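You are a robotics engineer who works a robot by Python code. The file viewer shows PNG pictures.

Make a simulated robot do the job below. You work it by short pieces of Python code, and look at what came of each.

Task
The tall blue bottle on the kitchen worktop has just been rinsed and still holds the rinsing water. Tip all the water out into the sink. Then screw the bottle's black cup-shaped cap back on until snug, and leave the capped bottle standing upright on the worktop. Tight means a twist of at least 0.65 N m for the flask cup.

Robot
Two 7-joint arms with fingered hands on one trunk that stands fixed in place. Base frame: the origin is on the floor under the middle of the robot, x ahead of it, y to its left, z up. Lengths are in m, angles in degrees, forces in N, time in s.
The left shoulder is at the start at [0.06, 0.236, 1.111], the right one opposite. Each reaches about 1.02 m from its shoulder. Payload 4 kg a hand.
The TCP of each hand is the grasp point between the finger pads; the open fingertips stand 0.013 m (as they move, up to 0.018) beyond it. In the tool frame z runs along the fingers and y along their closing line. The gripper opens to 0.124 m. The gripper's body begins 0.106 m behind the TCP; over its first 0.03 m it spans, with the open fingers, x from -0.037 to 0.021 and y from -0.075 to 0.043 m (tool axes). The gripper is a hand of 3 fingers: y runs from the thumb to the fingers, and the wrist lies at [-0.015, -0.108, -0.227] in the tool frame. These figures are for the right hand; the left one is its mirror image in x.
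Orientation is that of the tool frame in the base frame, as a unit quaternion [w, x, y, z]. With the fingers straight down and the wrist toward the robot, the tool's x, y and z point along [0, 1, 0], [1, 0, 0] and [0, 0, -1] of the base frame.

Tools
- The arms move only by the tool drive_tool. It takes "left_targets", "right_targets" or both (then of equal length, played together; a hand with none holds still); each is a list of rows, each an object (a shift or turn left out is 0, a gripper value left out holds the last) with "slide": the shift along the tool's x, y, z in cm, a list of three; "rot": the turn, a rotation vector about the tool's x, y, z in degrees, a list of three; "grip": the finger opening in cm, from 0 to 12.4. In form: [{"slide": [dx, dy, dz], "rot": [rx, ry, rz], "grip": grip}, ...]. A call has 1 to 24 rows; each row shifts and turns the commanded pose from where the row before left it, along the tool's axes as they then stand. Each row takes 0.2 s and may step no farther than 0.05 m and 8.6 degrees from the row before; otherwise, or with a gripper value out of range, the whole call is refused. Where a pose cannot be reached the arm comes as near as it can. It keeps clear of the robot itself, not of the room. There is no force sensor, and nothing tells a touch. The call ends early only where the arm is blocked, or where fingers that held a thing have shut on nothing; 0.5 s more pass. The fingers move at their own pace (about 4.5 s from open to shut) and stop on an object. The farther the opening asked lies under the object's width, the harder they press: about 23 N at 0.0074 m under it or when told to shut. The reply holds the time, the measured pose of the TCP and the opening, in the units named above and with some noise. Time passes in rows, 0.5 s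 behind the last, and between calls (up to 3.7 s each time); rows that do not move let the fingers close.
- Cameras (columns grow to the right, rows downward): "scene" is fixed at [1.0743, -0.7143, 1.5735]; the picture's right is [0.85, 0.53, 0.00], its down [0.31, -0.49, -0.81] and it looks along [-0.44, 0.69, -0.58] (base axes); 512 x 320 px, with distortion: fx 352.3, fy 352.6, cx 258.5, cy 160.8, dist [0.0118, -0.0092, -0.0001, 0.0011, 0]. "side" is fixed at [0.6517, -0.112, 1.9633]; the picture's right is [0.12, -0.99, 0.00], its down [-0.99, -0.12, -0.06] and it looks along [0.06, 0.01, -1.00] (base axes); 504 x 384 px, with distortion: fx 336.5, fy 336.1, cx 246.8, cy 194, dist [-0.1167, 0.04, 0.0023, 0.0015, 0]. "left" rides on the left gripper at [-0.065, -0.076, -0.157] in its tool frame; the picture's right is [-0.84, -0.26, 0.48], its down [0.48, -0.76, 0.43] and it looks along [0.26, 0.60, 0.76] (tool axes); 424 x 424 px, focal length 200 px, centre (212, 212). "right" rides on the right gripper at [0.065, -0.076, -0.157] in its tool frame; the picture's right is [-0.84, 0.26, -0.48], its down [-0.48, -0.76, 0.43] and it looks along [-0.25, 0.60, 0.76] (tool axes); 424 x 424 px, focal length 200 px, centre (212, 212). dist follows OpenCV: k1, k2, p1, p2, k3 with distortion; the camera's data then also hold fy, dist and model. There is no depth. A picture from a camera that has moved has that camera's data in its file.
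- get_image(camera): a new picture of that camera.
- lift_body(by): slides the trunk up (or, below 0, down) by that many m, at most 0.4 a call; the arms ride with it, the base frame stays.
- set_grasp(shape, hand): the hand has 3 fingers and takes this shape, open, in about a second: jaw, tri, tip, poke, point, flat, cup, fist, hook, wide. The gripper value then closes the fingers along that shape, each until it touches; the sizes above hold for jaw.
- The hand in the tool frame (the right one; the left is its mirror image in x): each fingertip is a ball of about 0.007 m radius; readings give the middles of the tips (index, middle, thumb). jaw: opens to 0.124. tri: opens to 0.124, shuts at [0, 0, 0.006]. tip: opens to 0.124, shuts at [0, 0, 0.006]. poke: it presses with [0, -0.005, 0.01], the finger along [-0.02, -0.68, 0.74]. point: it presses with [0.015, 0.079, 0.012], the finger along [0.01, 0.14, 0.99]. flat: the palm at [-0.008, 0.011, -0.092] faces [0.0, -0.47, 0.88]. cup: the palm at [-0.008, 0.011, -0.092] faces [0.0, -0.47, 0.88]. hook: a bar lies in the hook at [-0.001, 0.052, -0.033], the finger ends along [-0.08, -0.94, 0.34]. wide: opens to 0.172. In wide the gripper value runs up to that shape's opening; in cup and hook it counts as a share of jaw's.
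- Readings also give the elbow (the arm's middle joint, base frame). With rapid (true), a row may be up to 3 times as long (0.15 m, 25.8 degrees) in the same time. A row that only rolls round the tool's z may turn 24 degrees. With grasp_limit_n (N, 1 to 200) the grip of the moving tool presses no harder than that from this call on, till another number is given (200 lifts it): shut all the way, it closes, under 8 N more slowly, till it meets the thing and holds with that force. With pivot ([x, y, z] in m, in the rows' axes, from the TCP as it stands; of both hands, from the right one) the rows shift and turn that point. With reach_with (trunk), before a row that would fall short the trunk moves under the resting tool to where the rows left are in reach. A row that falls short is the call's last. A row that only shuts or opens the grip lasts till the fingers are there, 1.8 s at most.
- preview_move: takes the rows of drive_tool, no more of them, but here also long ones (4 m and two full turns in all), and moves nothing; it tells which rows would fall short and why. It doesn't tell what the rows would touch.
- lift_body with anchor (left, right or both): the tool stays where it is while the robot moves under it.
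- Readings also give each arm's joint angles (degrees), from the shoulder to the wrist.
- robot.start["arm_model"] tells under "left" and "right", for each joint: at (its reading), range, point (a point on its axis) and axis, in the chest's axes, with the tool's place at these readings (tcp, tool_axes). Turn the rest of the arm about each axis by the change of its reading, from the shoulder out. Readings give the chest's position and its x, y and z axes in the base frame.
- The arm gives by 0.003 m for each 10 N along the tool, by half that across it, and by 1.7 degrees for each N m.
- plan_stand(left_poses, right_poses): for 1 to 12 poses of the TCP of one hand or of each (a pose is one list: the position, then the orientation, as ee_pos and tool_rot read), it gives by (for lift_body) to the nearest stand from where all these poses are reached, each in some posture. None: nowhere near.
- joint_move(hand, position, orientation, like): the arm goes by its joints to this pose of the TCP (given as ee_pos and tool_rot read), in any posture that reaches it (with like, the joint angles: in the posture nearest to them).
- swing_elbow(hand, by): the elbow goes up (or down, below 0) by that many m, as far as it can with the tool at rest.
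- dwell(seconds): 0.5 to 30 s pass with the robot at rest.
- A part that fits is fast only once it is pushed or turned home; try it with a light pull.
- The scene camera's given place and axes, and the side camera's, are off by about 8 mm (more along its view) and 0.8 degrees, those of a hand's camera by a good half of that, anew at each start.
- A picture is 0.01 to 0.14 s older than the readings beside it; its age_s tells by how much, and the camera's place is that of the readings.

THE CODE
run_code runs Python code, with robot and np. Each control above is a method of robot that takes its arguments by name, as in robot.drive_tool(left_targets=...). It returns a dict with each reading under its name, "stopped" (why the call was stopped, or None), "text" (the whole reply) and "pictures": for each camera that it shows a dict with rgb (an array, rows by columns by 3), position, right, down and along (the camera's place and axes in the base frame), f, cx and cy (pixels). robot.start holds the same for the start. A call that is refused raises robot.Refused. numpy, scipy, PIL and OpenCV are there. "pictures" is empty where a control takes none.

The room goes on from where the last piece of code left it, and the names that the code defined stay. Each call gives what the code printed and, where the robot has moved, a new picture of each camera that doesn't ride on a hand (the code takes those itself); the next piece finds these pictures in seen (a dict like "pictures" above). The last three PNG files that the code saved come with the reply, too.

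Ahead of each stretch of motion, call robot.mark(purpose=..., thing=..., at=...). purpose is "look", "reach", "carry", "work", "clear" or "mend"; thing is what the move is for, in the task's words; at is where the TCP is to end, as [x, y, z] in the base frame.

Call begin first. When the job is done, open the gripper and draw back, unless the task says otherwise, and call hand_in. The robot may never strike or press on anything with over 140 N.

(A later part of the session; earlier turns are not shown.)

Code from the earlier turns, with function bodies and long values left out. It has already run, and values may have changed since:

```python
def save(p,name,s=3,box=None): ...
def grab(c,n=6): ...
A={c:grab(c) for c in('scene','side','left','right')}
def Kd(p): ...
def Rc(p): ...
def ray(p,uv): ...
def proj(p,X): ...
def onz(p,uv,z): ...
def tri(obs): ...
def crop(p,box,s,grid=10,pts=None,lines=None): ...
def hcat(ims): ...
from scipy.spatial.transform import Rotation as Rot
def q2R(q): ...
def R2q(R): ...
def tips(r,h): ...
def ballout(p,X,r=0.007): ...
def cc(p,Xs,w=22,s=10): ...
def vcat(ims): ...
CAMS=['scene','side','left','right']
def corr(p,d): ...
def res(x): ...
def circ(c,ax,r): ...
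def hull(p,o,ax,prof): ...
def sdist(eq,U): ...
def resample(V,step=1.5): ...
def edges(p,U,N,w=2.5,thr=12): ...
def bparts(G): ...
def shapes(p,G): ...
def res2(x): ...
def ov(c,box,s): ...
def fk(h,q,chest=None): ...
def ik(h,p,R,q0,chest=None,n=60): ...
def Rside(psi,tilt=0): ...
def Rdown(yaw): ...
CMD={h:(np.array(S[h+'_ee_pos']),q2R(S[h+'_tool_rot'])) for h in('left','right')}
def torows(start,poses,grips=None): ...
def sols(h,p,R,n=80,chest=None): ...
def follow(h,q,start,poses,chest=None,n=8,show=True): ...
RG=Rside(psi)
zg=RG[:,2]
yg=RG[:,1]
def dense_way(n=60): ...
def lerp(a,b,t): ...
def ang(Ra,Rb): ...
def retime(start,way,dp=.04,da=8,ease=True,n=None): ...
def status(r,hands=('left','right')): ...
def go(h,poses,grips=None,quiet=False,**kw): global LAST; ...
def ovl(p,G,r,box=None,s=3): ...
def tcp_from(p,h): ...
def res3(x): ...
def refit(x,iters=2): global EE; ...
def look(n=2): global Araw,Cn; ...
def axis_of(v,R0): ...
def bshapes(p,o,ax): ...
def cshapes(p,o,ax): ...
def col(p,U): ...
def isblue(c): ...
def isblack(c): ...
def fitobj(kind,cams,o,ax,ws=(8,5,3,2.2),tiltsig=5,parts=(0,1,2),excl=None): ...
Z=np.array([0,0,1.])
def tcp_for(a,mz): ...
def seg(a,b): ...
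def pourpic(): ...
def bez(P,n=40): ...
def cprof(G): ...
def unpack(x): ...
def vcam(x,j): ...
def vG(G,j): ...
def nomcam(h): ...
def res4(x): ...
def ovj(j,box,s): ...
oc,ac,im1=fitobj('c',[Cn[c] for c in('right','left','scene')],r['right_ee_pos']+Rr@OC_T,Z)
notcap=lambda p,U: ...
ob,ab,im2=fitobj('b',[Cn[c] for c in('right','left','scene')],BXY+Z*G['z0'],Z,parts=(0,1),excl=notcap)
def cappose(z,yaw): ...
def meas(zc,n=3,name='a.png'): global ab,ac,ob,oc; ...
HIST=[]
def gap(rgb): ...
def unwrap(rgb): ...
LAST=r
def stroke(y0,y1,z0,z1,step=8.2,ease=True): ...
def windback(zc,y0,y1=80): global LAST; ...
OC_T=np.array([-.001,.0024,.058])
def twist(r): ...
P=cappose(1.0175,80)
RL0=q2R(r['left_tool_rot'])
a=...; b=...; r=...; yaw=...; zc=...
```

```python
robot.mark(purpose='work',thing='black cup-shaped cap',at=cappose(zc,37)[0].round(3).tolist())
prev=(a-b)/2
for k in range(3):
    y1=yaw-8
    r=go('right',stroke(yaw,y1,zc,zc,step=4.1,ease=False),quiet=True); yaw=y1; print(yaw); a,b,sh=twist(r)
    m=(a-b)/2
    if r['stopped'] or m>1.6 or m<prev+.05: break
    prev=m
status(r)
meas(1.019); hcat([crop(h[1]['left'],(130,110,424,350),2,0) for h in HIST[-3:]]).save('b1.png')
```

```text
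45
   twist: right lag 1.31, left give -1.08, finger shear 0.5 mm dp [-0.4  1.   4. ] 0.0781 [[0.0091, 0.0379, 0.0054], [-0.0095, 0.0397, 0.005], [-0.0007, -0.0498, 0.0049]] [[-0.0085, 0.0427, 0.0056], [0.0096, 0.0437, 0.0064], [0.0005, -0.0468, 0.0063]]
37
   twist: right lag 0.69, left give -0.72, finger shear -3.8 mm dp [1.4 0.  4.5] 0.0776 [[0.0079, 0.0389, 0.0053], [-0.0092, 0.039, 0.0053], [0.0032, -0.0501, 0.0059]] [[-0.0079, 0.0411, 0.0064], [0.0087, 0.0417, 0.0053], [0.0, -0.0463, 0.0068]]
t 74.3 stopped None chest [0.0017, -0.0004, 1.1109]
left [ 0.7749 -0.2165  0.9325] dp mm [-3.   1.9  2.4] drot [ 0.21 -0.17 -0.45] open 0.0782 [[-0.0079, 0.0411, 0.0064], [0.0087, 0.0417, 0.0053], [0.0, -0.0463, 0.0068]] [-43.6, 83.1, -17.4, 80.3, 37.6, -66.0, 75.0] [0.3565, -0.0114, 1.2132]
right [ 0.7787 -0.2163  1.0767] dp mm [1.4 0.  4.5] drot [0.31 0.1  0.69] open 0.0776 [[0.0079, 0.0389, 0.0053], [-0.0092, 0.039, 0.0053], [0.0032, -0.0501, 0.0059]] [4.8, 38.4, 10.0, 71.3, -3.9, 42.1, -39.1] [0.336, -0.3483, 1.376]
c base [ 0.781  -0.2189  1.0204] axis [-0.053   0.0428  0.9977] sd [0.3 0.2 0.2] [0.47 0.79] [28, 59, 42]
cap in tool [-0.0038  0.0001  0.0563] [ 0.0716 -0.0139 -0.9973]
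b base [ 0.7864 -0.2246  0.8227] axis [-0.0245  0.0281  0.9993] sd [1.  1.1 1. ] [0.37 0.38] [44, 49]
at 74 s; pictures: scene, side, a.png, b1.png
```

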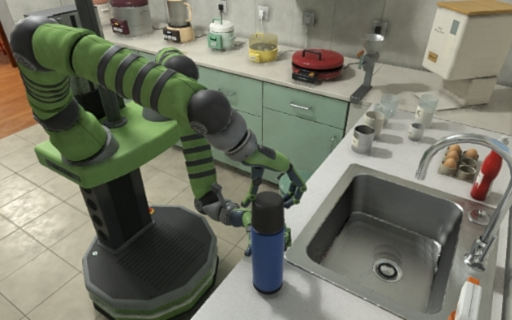

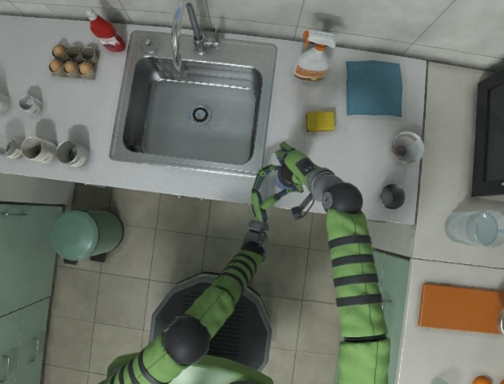

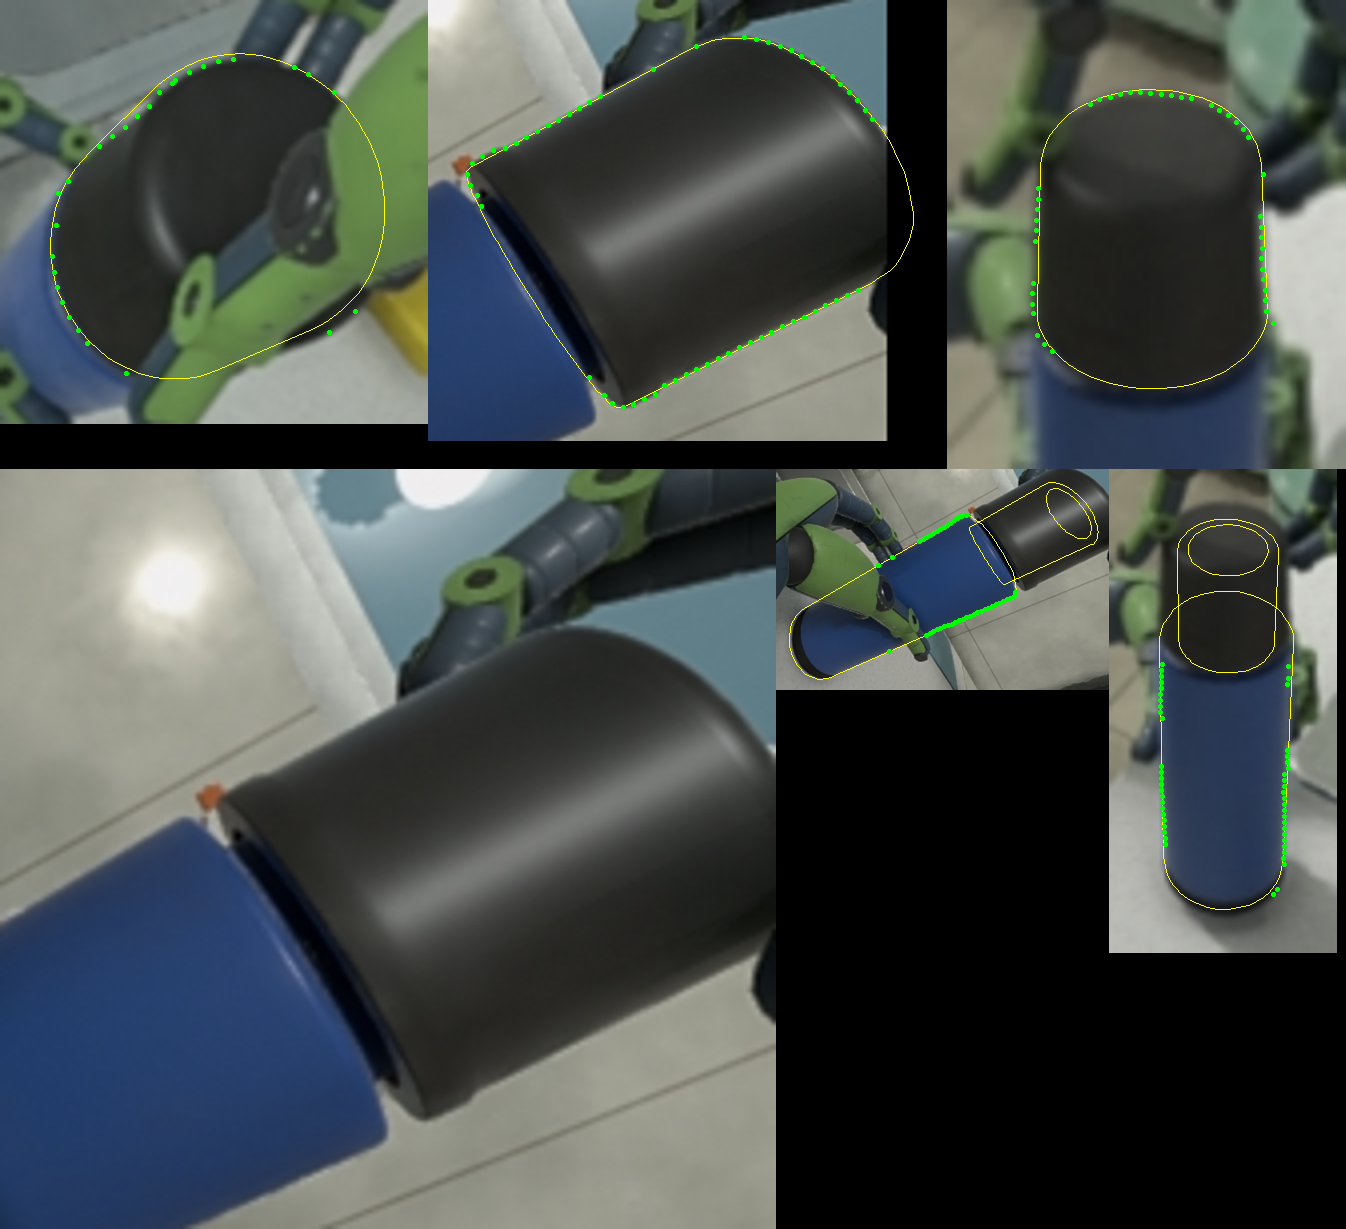

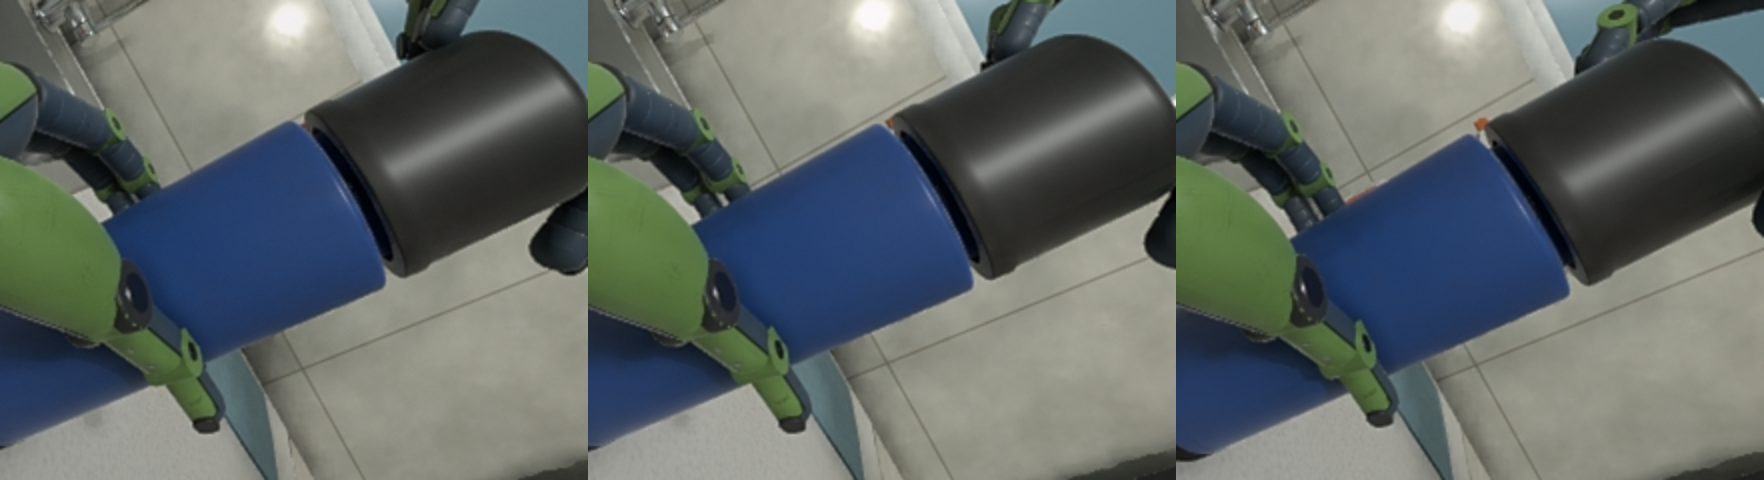

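```python
robot.mark(purpose='mend',thing='tall blue bottle',at=(CMD['left'][0]+.036*zg-.012*yg).round(3).tolist())
r=go('left',[CMD['left']],[10.8]); twist(r)
def measb(o0,n=3):
    global ob,ab,oc,ac
    look(n); HIST.append((LAST,Araw))
    oc,ac,im1=fitobj('c',[Cn[c] for c in('right','left','scene')],oc,ab,tiltsig=.5)
    ob,ab,im2=fitobj('b',[Cn[c] for c in('left','scene')],o0,ab,parts=(0,),excl=notcap,ws=(8,5,3,2.2))
    print('top over base mm',((oc-ob)*1e3).round(1))
    vcat([im1,im2]).save('a.png')
measb(ob)
```

```text
t 76.0 stopped None chest [0.0018, -0.0005, 1.1109]
left [ 0.7771 -0.2186  0.9321] dp mm [-0.8 -0.2  2. ] drot [-0.04  0.1   0.05] open 0.1089 [[-0.0071, 0.0607, 0.0053], [0.009, 0.062, 0.0044], [0.0002, -0.062, 0.0038]] [-43.7, 83.3, -17.2, 79.7, 38.4, -66.0, 74.4] [0.3567, -0.0151, 1.2117]
right [ 0.7791 -0.2162  1.0768] dp mm [1.8 0.1 4.6] drot [ 0.21 -0.1   0.02] open 0.0775 [[0.0074, 0.0383, 0.0051], [-0.0092, 0.0386, 0.0052], [-0.0001, -0.0502, 0.0061]] [4.4, 38.1, 9.5, 71.7, -4.1, 41.4, -38.2] [0.3361, -0.349, 1.3752]
   twist: right lag 0.02, left give -0.21, finger shear -0.8 mm dp [1.8 0.1 4.6] 0.0775 [[0.0074, 0.0383, 0.0051], [-0.0092, 0.0386, 0.0052], [-0.0001, -0.0502, 0.0061]] [[-0.0071, 0.0607, 0.0053], [0.009, 0.062, 0.0044], [0.0002, -0.062, 0.0038]]
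c base [ 0.781  -0.2218  1.0212] axis [-0.0298  0.0292  0.9991] sd [0.2 0.2 0.2] [0.31 0.42] [27, 57, 42]
b base [ 0.7904 -0.2294  0.8238] axis [-0.0438  0.036   0.9984] sd [0.9 0.6 0.8] [0.25 0.39] [57, 61]
top over base mm [ -9.4   7.6 197.4]
at 76 s; pictures: scene, side, a.png
```

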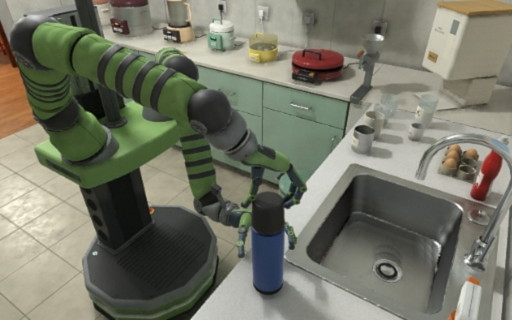

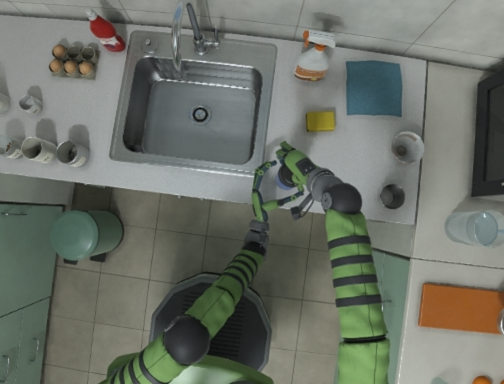

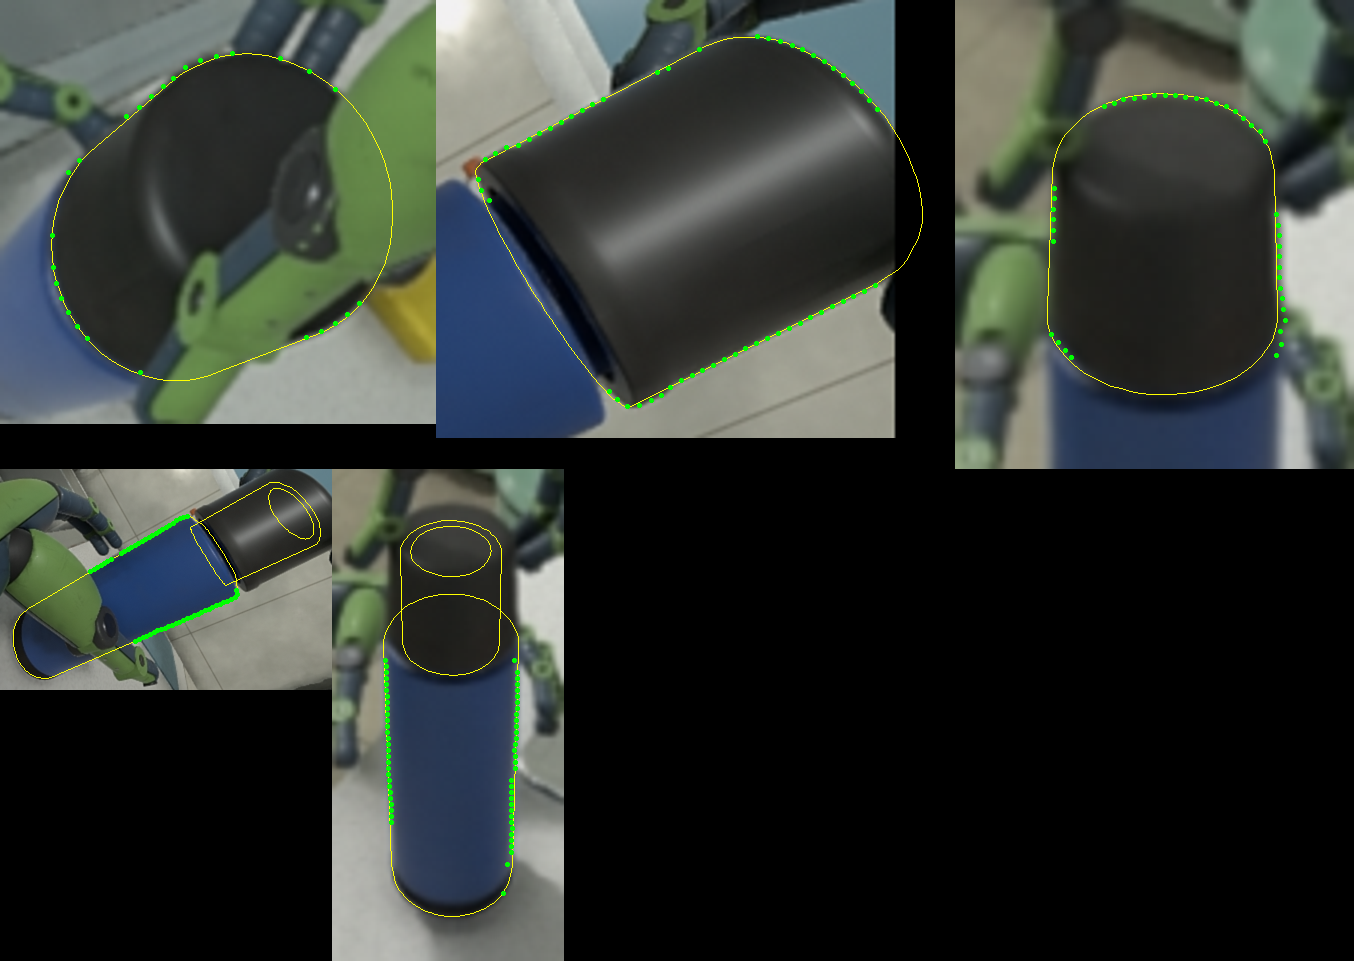

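```python
BXY=np.array([.790,-.229,0])
pl=BXY+Z*.93-.014*yg+.031*zg
pr=CMD['right'][0]+[.0118,-.0093,0]
n=5
wl=retime(CMD['left'],[(pl,RG)],n=n); wr=retime(CMD['right'],[(pr,CMD['right'][1])],n=n)
robot.mark(purpose='mend',thing='tall blue bottle',at=pl.round(3).tolist())
r=robot.drive_tool(left_targets=torows(CMD['left'],wl),right_targets=torows(CMD['right'],wr)); CMD['left']=wl[-1];CMD['right']=wr[-1];LAST=r;status(r)
oc=BXY+Z*1.0195; ab=Z.copy(); measb(BXY+Z*.821)
Rl=q2R(r['left_tool_rot']); print('bottle in left tool',Rl.T@(ob+ab*.11-r['left_ee_pos']))
hcat([crop(Cn['side'],(240,140,330,230),8,0),crop(Cn['right'],(40,150,280,390),3,0)]).save('b1.png')
```

```text
t 77.5 stopped None chest [0.0017, -0.0006, 1.111]
left [ 0.8026 -0.259   0.9319] dp mm [-1.1  1.1  1.9] drot [-0.21 -0.09  0.05] open 0.1085 [[-0.0071, 0.0607, 0.0053], [0.009, 0.062, 0.0044], [0.0002, -0.062, 0.0038]] [-43.1, 87.1, -15.7, 67.9, 42.3, -59.6, 65.9] [0.3597, -0.0179, 1.1833]
right [ 0.7885 -0.2252  1.076 ] dp mm [-0.6  0.4  3.8] drot [ 0.36  0.21 -0.23] open 0.0764 [[0.0085, 0.0381, 0.0045], [-0.0092, 0.0392, 0.0055], [-0.0012, -0.0497, 0.0047]] [5.0, 40.0, 9.7, 68.1, -3.9, 43.5, -39.1] [0.3475, -0.349, 1.3691]
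c base [ 0.7904 -0.227   1.0181] axis [ 0.0013 -0.0014  1.    ] sd [0.3 0.2 0.2] [0.31 0.44] [19, 59, 45]
b base [ 0.7882 -0.2271  0.8211] axis [1.700e-02 5.000e-04 9.999e-01] sd [0.8 0.7 0.5] [0.23 0.33] [50, 54]
top over base mm [2.200e+00 1.000e-01 1.969e+02]
bottle in left tool [ 0.00065833  0.01542481 -0.03069329]
at 77 s; pictures: scene, side, a.png, b1.png
```

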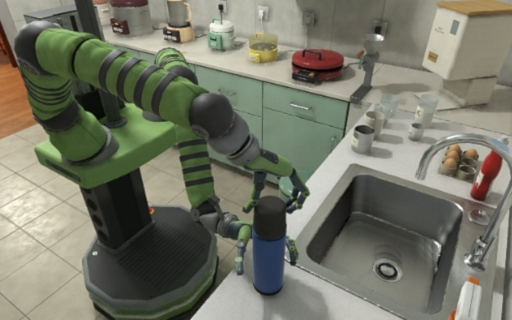

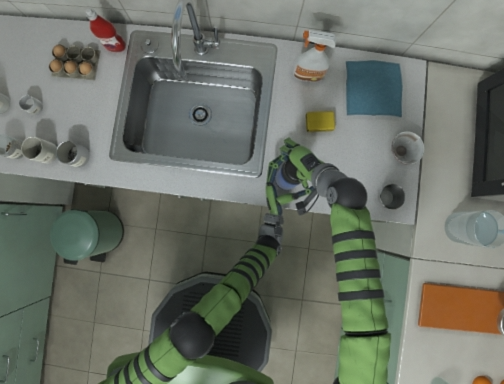

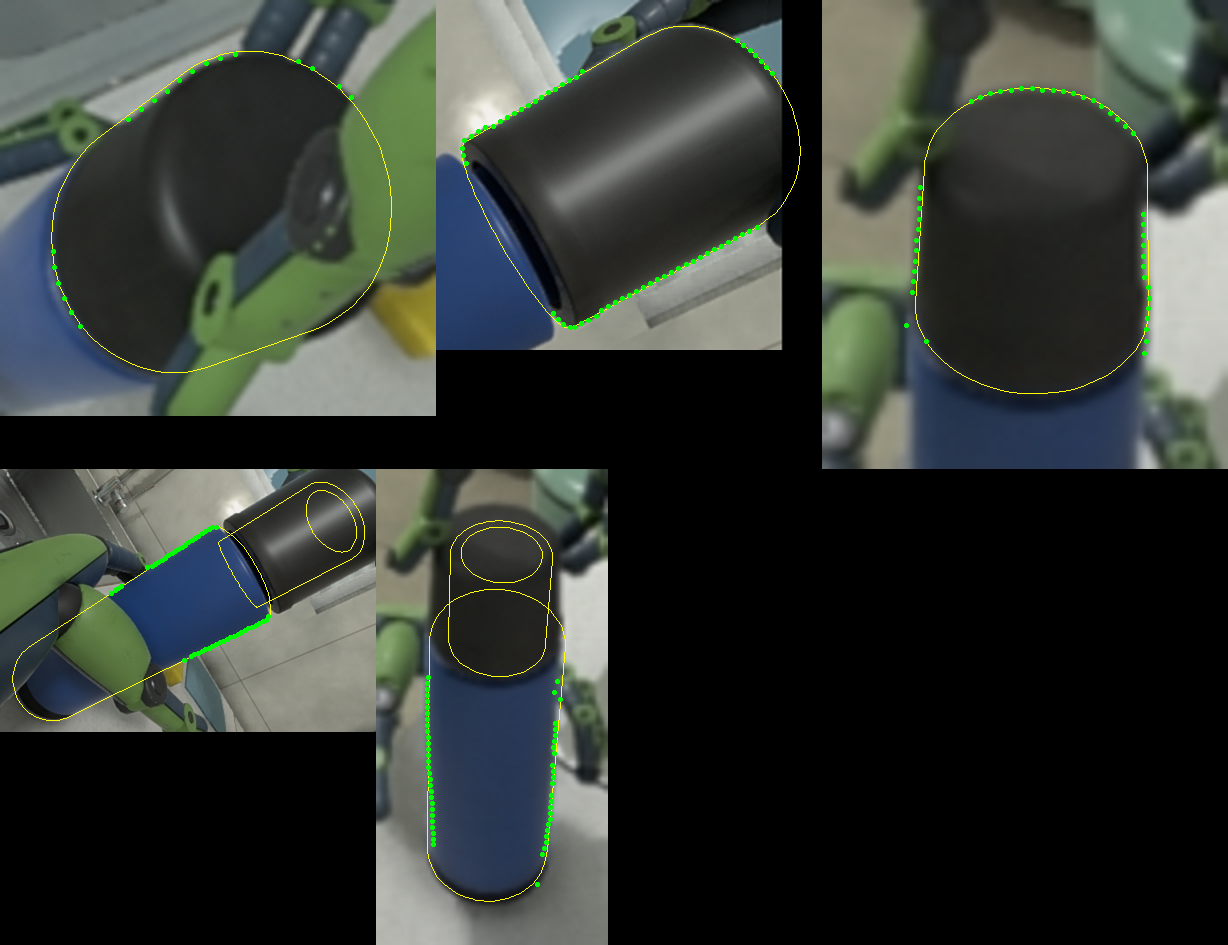

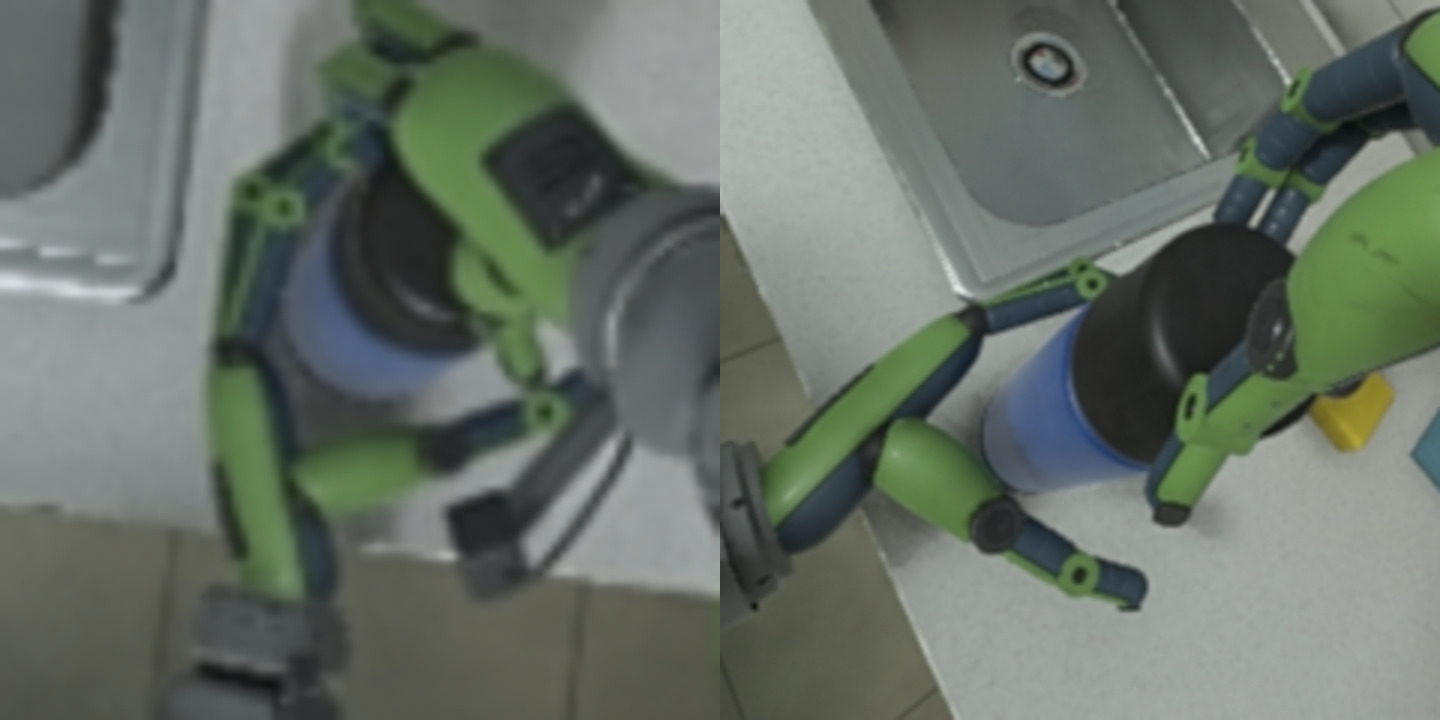

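```python
r=go('left',[CMD['left']]*3,[0,0,0])
BXY=np.array([.790,-.2272,0]); ab=Z.copy(); measb(BXY+Z*.821)
Rl=q2R(r['left_tool_rot']); print('bottle in left tool',Rl.T@(ob+ab*.11-r['left_ee_pos']))
Rr=q2R(r['right_tool_rot']); print('cap in right tool',Rr.T@(oc+ab*.055-r['right_ee_pos']))
hcat([crop(Cn['side'],(240,140,330,230),7,0),crop(Cn['right'],(40,150,280,390),3,0),crop(Cn['scene'],(220,170,320,300),5,0)]).save('b1.png')
```

```text
t 79.8 stopped None chest [0.0018, -0.0006, 1.1109]
left [ 0.8038 -0.2604  0.9333] dp mm [ 0.1 -0.3  3.3] drot [-0.26  0.01  0.16] open 0.0793 [[-0.0092, 0.0421, 0.0034], [0.0084, 0.0384, 0.005], [-0.0001, -0.0439, 0.0077]] [-43.1, 87.2, -15.6, 67.8, 42.4, -59.5, 65.8] [0.3597, -0.0179, 1.1833]
right [ 0.7888 -0.2251  1.0759] dp mm [-0.3  0.5  3.7] drot [ 0.31  0.1  -0.08] open 0.0762 [[0.0084, 0.0377, 0.0048], [-0.0092, 0.0392, 0.0055], [-0.0002, -0.0507, 0.0043]] [5.1, 40.0, 9.7, 68.0, -3.9, 43.4, -39.1] [0.3475, -0.349, 1.3691]
c base [ 0.7901 -0.2289  1.0193] axis [ 0.0011 -0.003   1.    ] sd [0.3 0.2 0.2] [0.28 0.44] [30, 58, 45]
b base [ 0.7906 -0.2292  0.8214] axis [0.0031 0.     1.    ] sd [0.9 0.7 0.3] [0.25 0.34] [49, 23]
top over base mm [ -0.4   0.3 197.9]
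bottle in left tool [ 0.00174993  0.0146592  -0.03043617]
cap in right tool [-0.00394235 -0.00109653  0.00157676]
at 80 s; pictures: scene, side, a.png, b1.png
```

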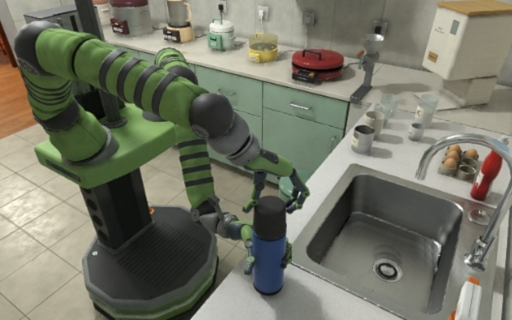

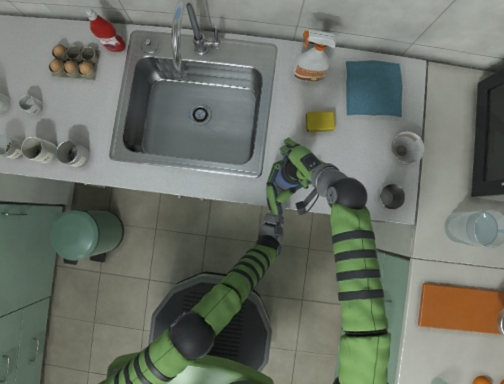

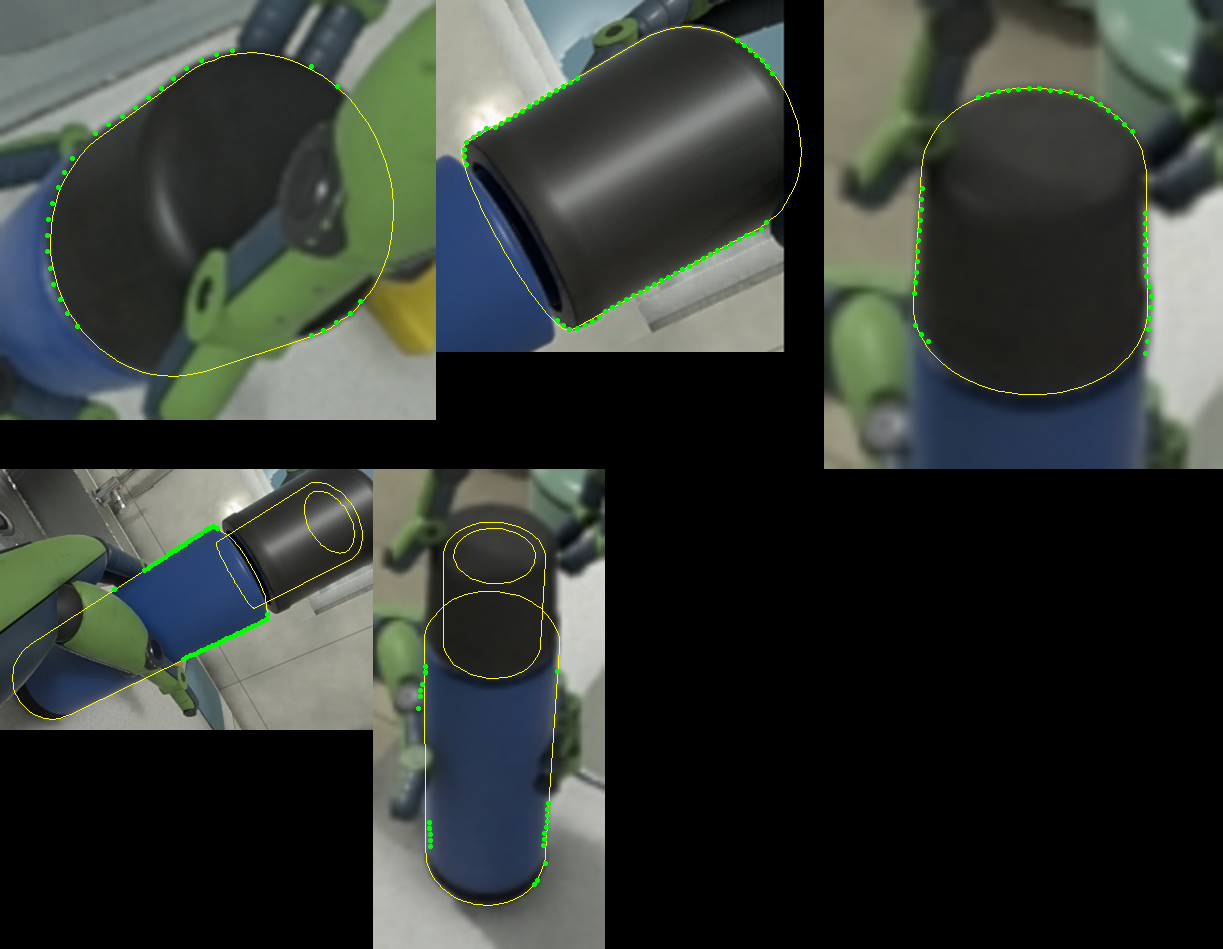

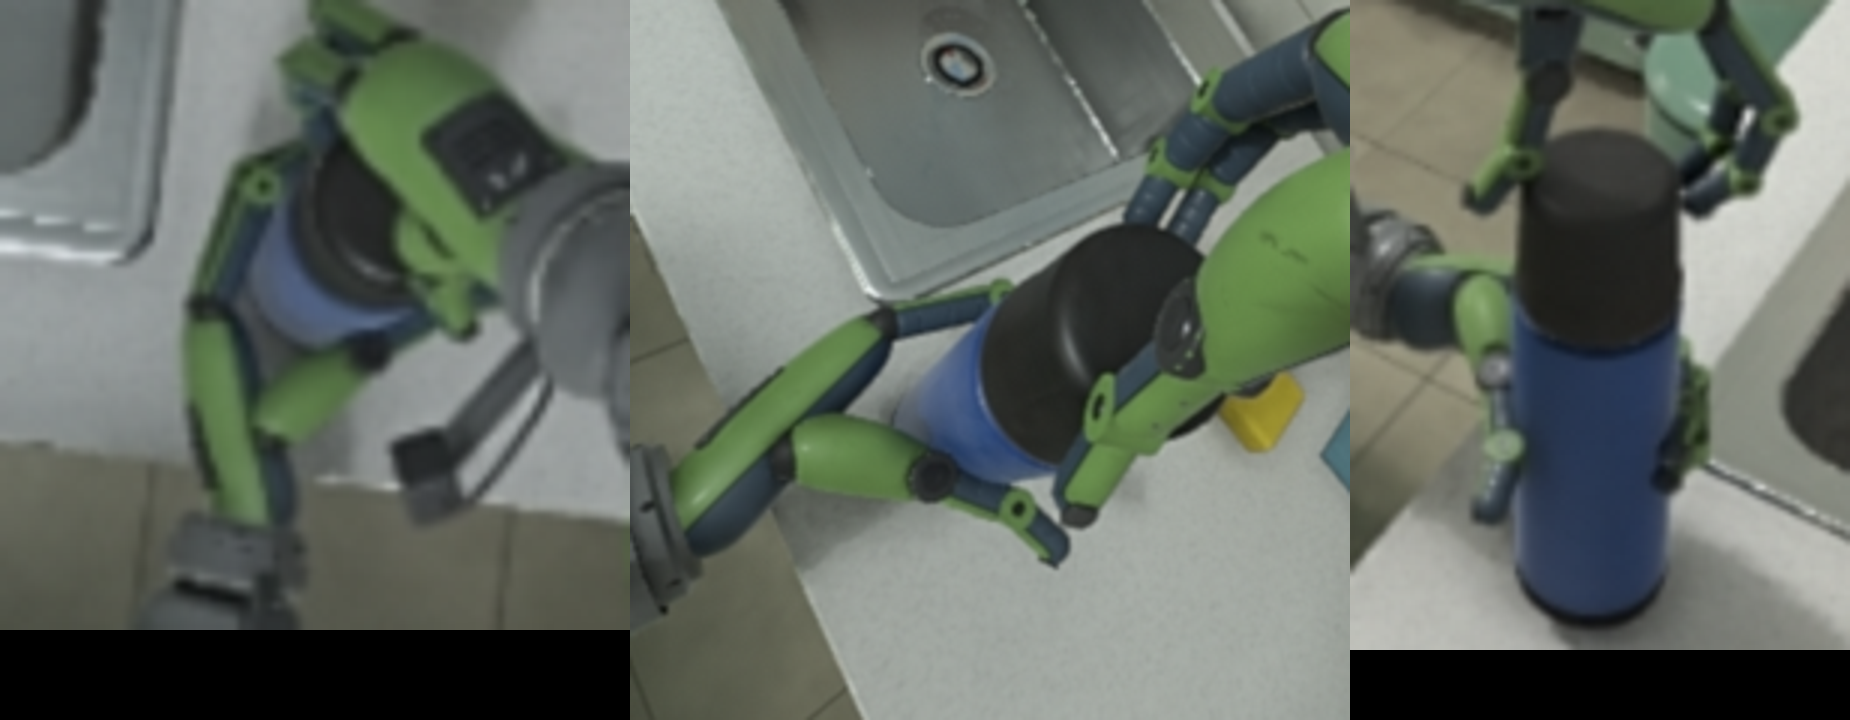

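```python
RL0=q2R(LAST['left_tool_rot']); IREF=len(HIST)-1
def turn(d,piv=np.array([-.003,-.001,0]),dz=0,n=2):
    p,R=CMD['right']; c=p+R@piv; out=[]
    for t in np.linspace(0,1,n+1)[1:]:
        R2=Rot.from_euler('z',-d*t,degrees=True).as_matrix()@R; out.append((c-R2@piv+Z*dz*t,R2))
    return out
robot.mark(purpose='work',thing='black cup-shaped cap',at=turn(20)[-1][0].round(3).tolist())
prev=0
for d in(8,6,6):
    r=go('right',turn(d),quiet=True); yaw-=d; print(yaw); a,b,sh=twist(r); look(1); HIST.append((r,Araw))
    m=(a-b)/2
    if r['stopped'] or m>1.6 or m<prev+.05: break
    prev=m
status(r); measb(ob)
Rl=q2R(r['left_tool_rot']); print('bottle in left tool',Rl.T@(ob+ab*.11-r['left_ee_pos']))
Rr=q2R(r['right_tool_rot']); print('cap in right tool',Rr.T@(oc+ab*.055-r['right_ee_pos']))
vcat([hcat([crop(h[1]['right'],(130,180,280,340),3,0) for h in HIST[IREF:-1]]),hcat([crop(h[1]['left'],(199,70,424,300),2,0) for h in HIST[IREF:-1]])]).save('b1.png')
```

```text
29
   twist: right lag 1.00, left give -0.87, finger shear 3.6 mm dp [-0.3  1.3  3.4] 0.0751 [[0.0085, 0.0373, 0.0045], [-0.0076, 0.0392, 0.0056], [-0.0031, -0.0517, 0.0035]] [[-0.0092, 0.0421, 0.0034], [0.0084, 0.0384, 0.005], [0.0005, -0.045, 0.0075]]
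23
   twist: right lag 1.34, left give -1.38, finger shear 2.4 mm dp [-0.   1.   5.4] 0.0753 [[0.0093, 0.0359, 0.005], [-0.0076, 0.0392, 0.0056], [-0.0016, -0.0504, 0.005]] [[-0.0092, 0.0421, 0.0034], [0.0084, 0.0384, 0.005], [0.0002, -0.0449, 0.0077]]
17
   twist: right lag 1.80, left give -1.75, finger shear 1.4 mm dp [-0.4  1.4  4.8] 0.0754 [[0.0093, 0.0359, 0.005], [-0.0076, 0.0392, 0.0056], [-0.0006, -0.0489, 0.0053]] [[-0.0092, 0.0421, 0.0034], [0.0084, 0.0384, 0.005], [0.0002, -0.0449, 0.0077]]
t 82.8 stopped None chest [0.0018, -0.0004, 1.111]
left [ 0.8027 -0.2612  0.9307] dp mm [-1.  -1.1  0.7] drot [ 0.1   0.05 -1.59] open 0.0786 [[-0.0092, 0.0421, 0.0034], [0.0084, 0.0384, 0.005], [0.0002, -0.0449, 0.0077]] [-42.9, 86.9, -16.0, 68.3, 40.2, -58.6, 67.2] [0.3596, -0.0177, 1.1845]
right [ 0.7898 -0.2241  1.077 ] dp mm [-0.4  1.4  4.8] drot [0.59 0.42 1.8 ] open 0.0754 [[0.0093, 0.0359, 0.005], [-0.0076, 0.0392, 0.0056], [-0.0006, -0.0489, 0.0053]] [-4.5, 37.3, -2.8, 73.7, -8.3, 35.0, -16.7] [0.3291, -0.3186, 1.392]
c base [ 0.7911 -0.2293  1.0194] axis [-0.0017 -0.011   0.9999] sd [0.2 0.2 0.2] [0.26 0.39] [34, 61, 48]
b base [ 0.791  -0.228   0.8211] axis [ 0.0028 -0.0073  1.    ] sd [1.1 0.7 0.4] [0.26 0.4 ] [49, 19]
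top over base mm [ 1.000e-01 -1.300e+00  1.983e+02]
bottle in left tool [-0.00032325  0.01563786 -0.03057697]
cap in right tool [-0.00583526 -0.00041161  0.00249519]
at 83 s; pictures: scene, side, a.png, b1.png
```

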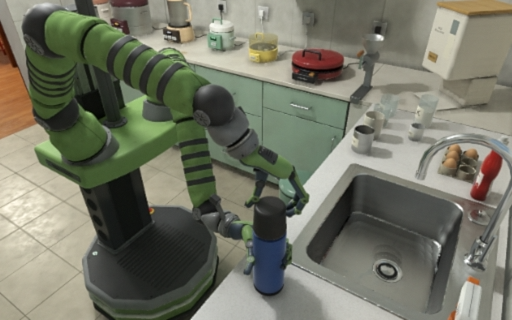

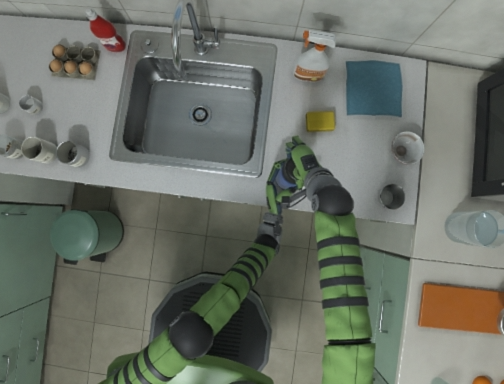

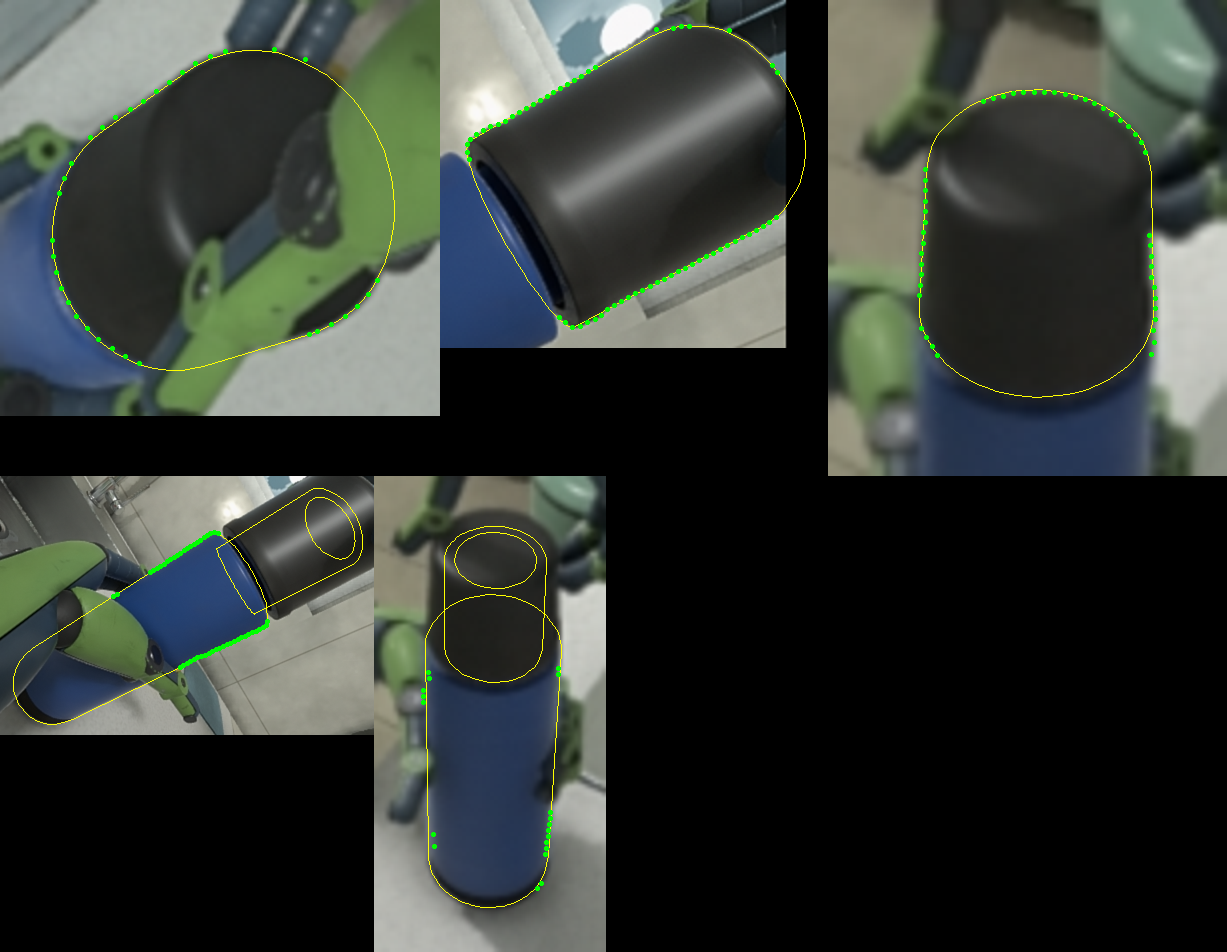

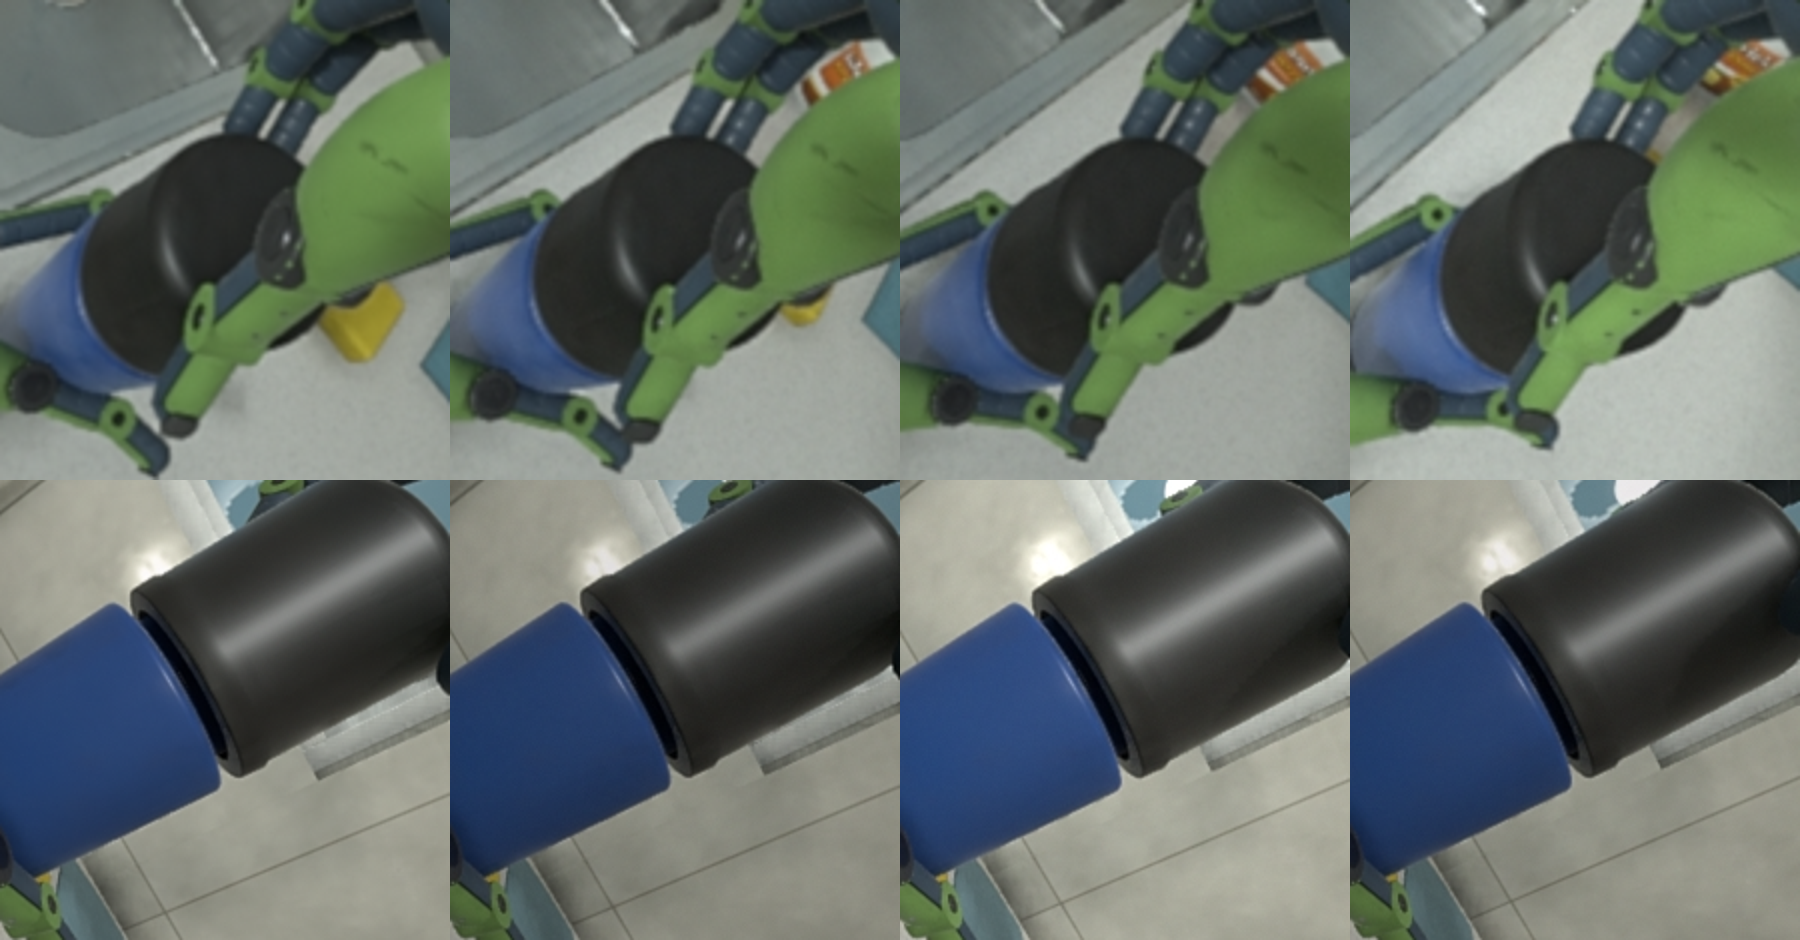

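```python
p0,R0=CMD['right']; pe=np.array([.62,-.34,1.2])
robot.mark(purpose='clear',thing='black cup-shaped cap',at=pe.tolist())
w=retime(CMD['right'],[(p,R0) for p in [p0+Z*.03]+bez([p0+Z*.03,p0+Z*.12,pe])],dp=.035)
r=go('right',[CMD['right']]+w,[10.]+[None]*len(w))
look(2); ob,ab,im2=fitobj('b',[Cn[c] for c in('left','scene','right')],ob,Z,parts=(0,),excl=notcap); im2.save('a.png')
Rl=q2R(r['left_tool_rot']); print('bottle in left tool',Rl.T@(ob+ab*.11-r['left_ee_pos']))
```

```text
t 86.8 stopped None chest [0.0013, -0.0007, 1.1109]
left [ 0.8028 -0.2603  0.9315] dp mm [-0.9 -0.2  1.5] drot [-0.08  0.03 -0.02] open 0.0785 [[-0.008, 0.0414, 0.0052], [0.0084, 0.0384, 0.005], [0.0005, -0.0462, 0.0063]] [-43.0, 87.2, -15.7, 67.7, 42.3, -59.3, 65.7] [0.3578, -0.0196, 1.1836]
right [ 0.6191 -0.3396  1.2018] dp mm [-0.9  0.4  1.8] drot [ 0.41 -0.02  0.09] open 0.1018 [[0.0077, 0.057, 0.0047], [-0.009, 0.0567, 0.0052], [-0.0005, -0.0579, 0.0041]] [0.3, 7.1, -3.8, 94.8, -4.5, 42.6, -25.1] [0.1469, -0.3735, 1.4765]
b base [ 0.7898 -0.2278  0.8212] axis [ 3.6e-03 -1.0e-04  1.0e+00] sd [0.8 0.7 0.4] [0.24 0.32] [49, 19, 28]
bottle in left tool [ 0.00028549  0.01564442 -0.0311166 ]
at 87 s; pictures: scene, side, a.png
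```

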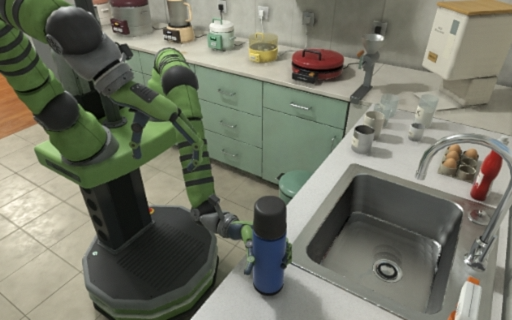

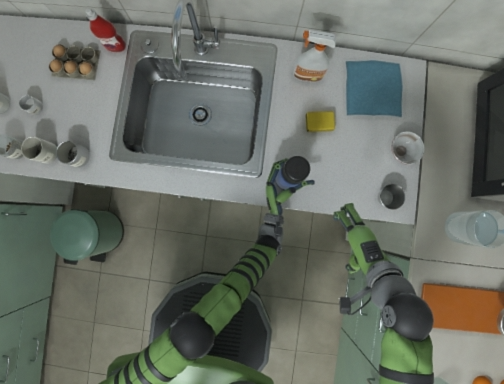

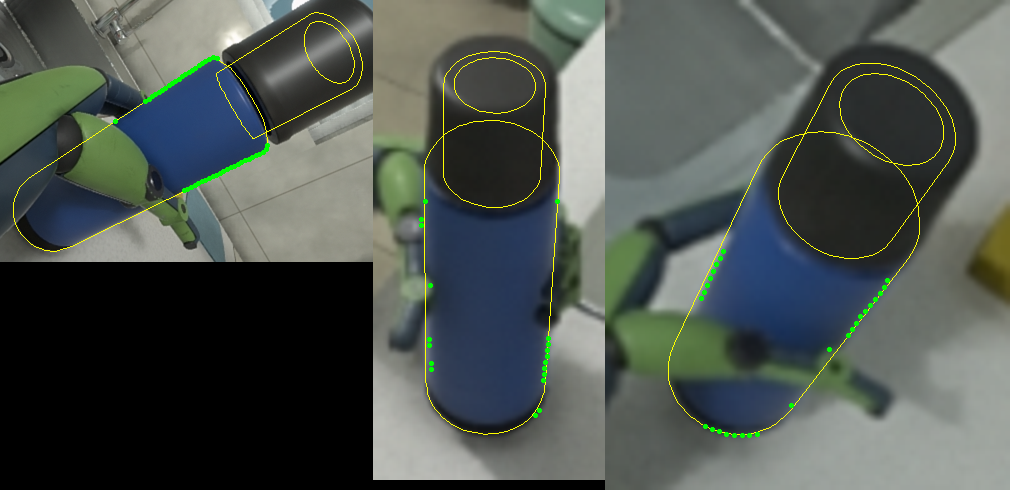

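```python
p0,R0=CMD['left']; pe=p0+.014*yg-.17*zg+Z*.02
robot.mark(purpose='clear',thing='tall blue bottle',at=pe.round(3).tolist())
w=retime(CMD['left'],[(p,R0) for p in bez([p0,p0+.016*yg-.02*zg,p0+.014*yg-.06*zg,pe])],dp=.025)
r=go('left',[CMD['left']]+w,[12.4]+[None]*len(w))
look(3)
oc,ac,im1=fitobj('c',[Cn[c] for c in CAMS],oc,Z)
ob,ab,im2=fitobj('b',[Cn[c] for c in('left','scene','right')],ob,Z,parts=(0,),excl=notcap)
hcat([crop(A['side'],(0,0,450,240),2,0),crop(Cn['side'],(0,0,450,240),2,0)]).save('a.png')
hcat([crop(Cn['left'],(0,0,424,424),2,0),crop(Cn['scene'],(190,80,512,320),3,0)]).save('b1.png')
```

```text
t 91.0 stopped None chest [0.0018, -0.0017, 1.1116]
left [ 0.6842 -0.1347  0.9545] dp mm [-2.5  1.3  4.5] drot [-0.08  0.03 -0.02] open 0.1198 [[-0.0079, 0.0685, 0.0046], [0.0095, 0.0692, 0.0047], [-0.0005, -0.0688, 0.0026]] [-47.0, 71.7, -18.6, 108.2, 34.7, -77.3, 84.0] [0.334, 0.0082, 1.2914]
right [ 0.6192 -0.3397  1.202 ] dp mm [-0.8  0.3  2. ] drot [0.39 0.14 0.09] open 0.1018 [[0.0077, 0.057, 0.0047], [-0.009, 0.0567, 0.0052], [-0.0005, -0.0579, 0.0041]] [0.3, 7.1, -3.9, 94.7, -4.5, 42.6, -25.1] [0.1469, -0.3735, 1.4765]
c base [ 0.7896 -0.2289  1.0188] axis [ 0.0146 -0.016   0.9998] sd [0.4 0.4 0.2] [0.56 0.62] [58, 60, 46, 75]
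b base [ 0.7901 -0.2289  0.8211] axis [-0.0094  0.0078  0.9999] sd [0.6 0.5 1.3] [0.25 0.34] [44, 47, 58]
at 91 s; pictures: scene, side, a.png, b1.png
```

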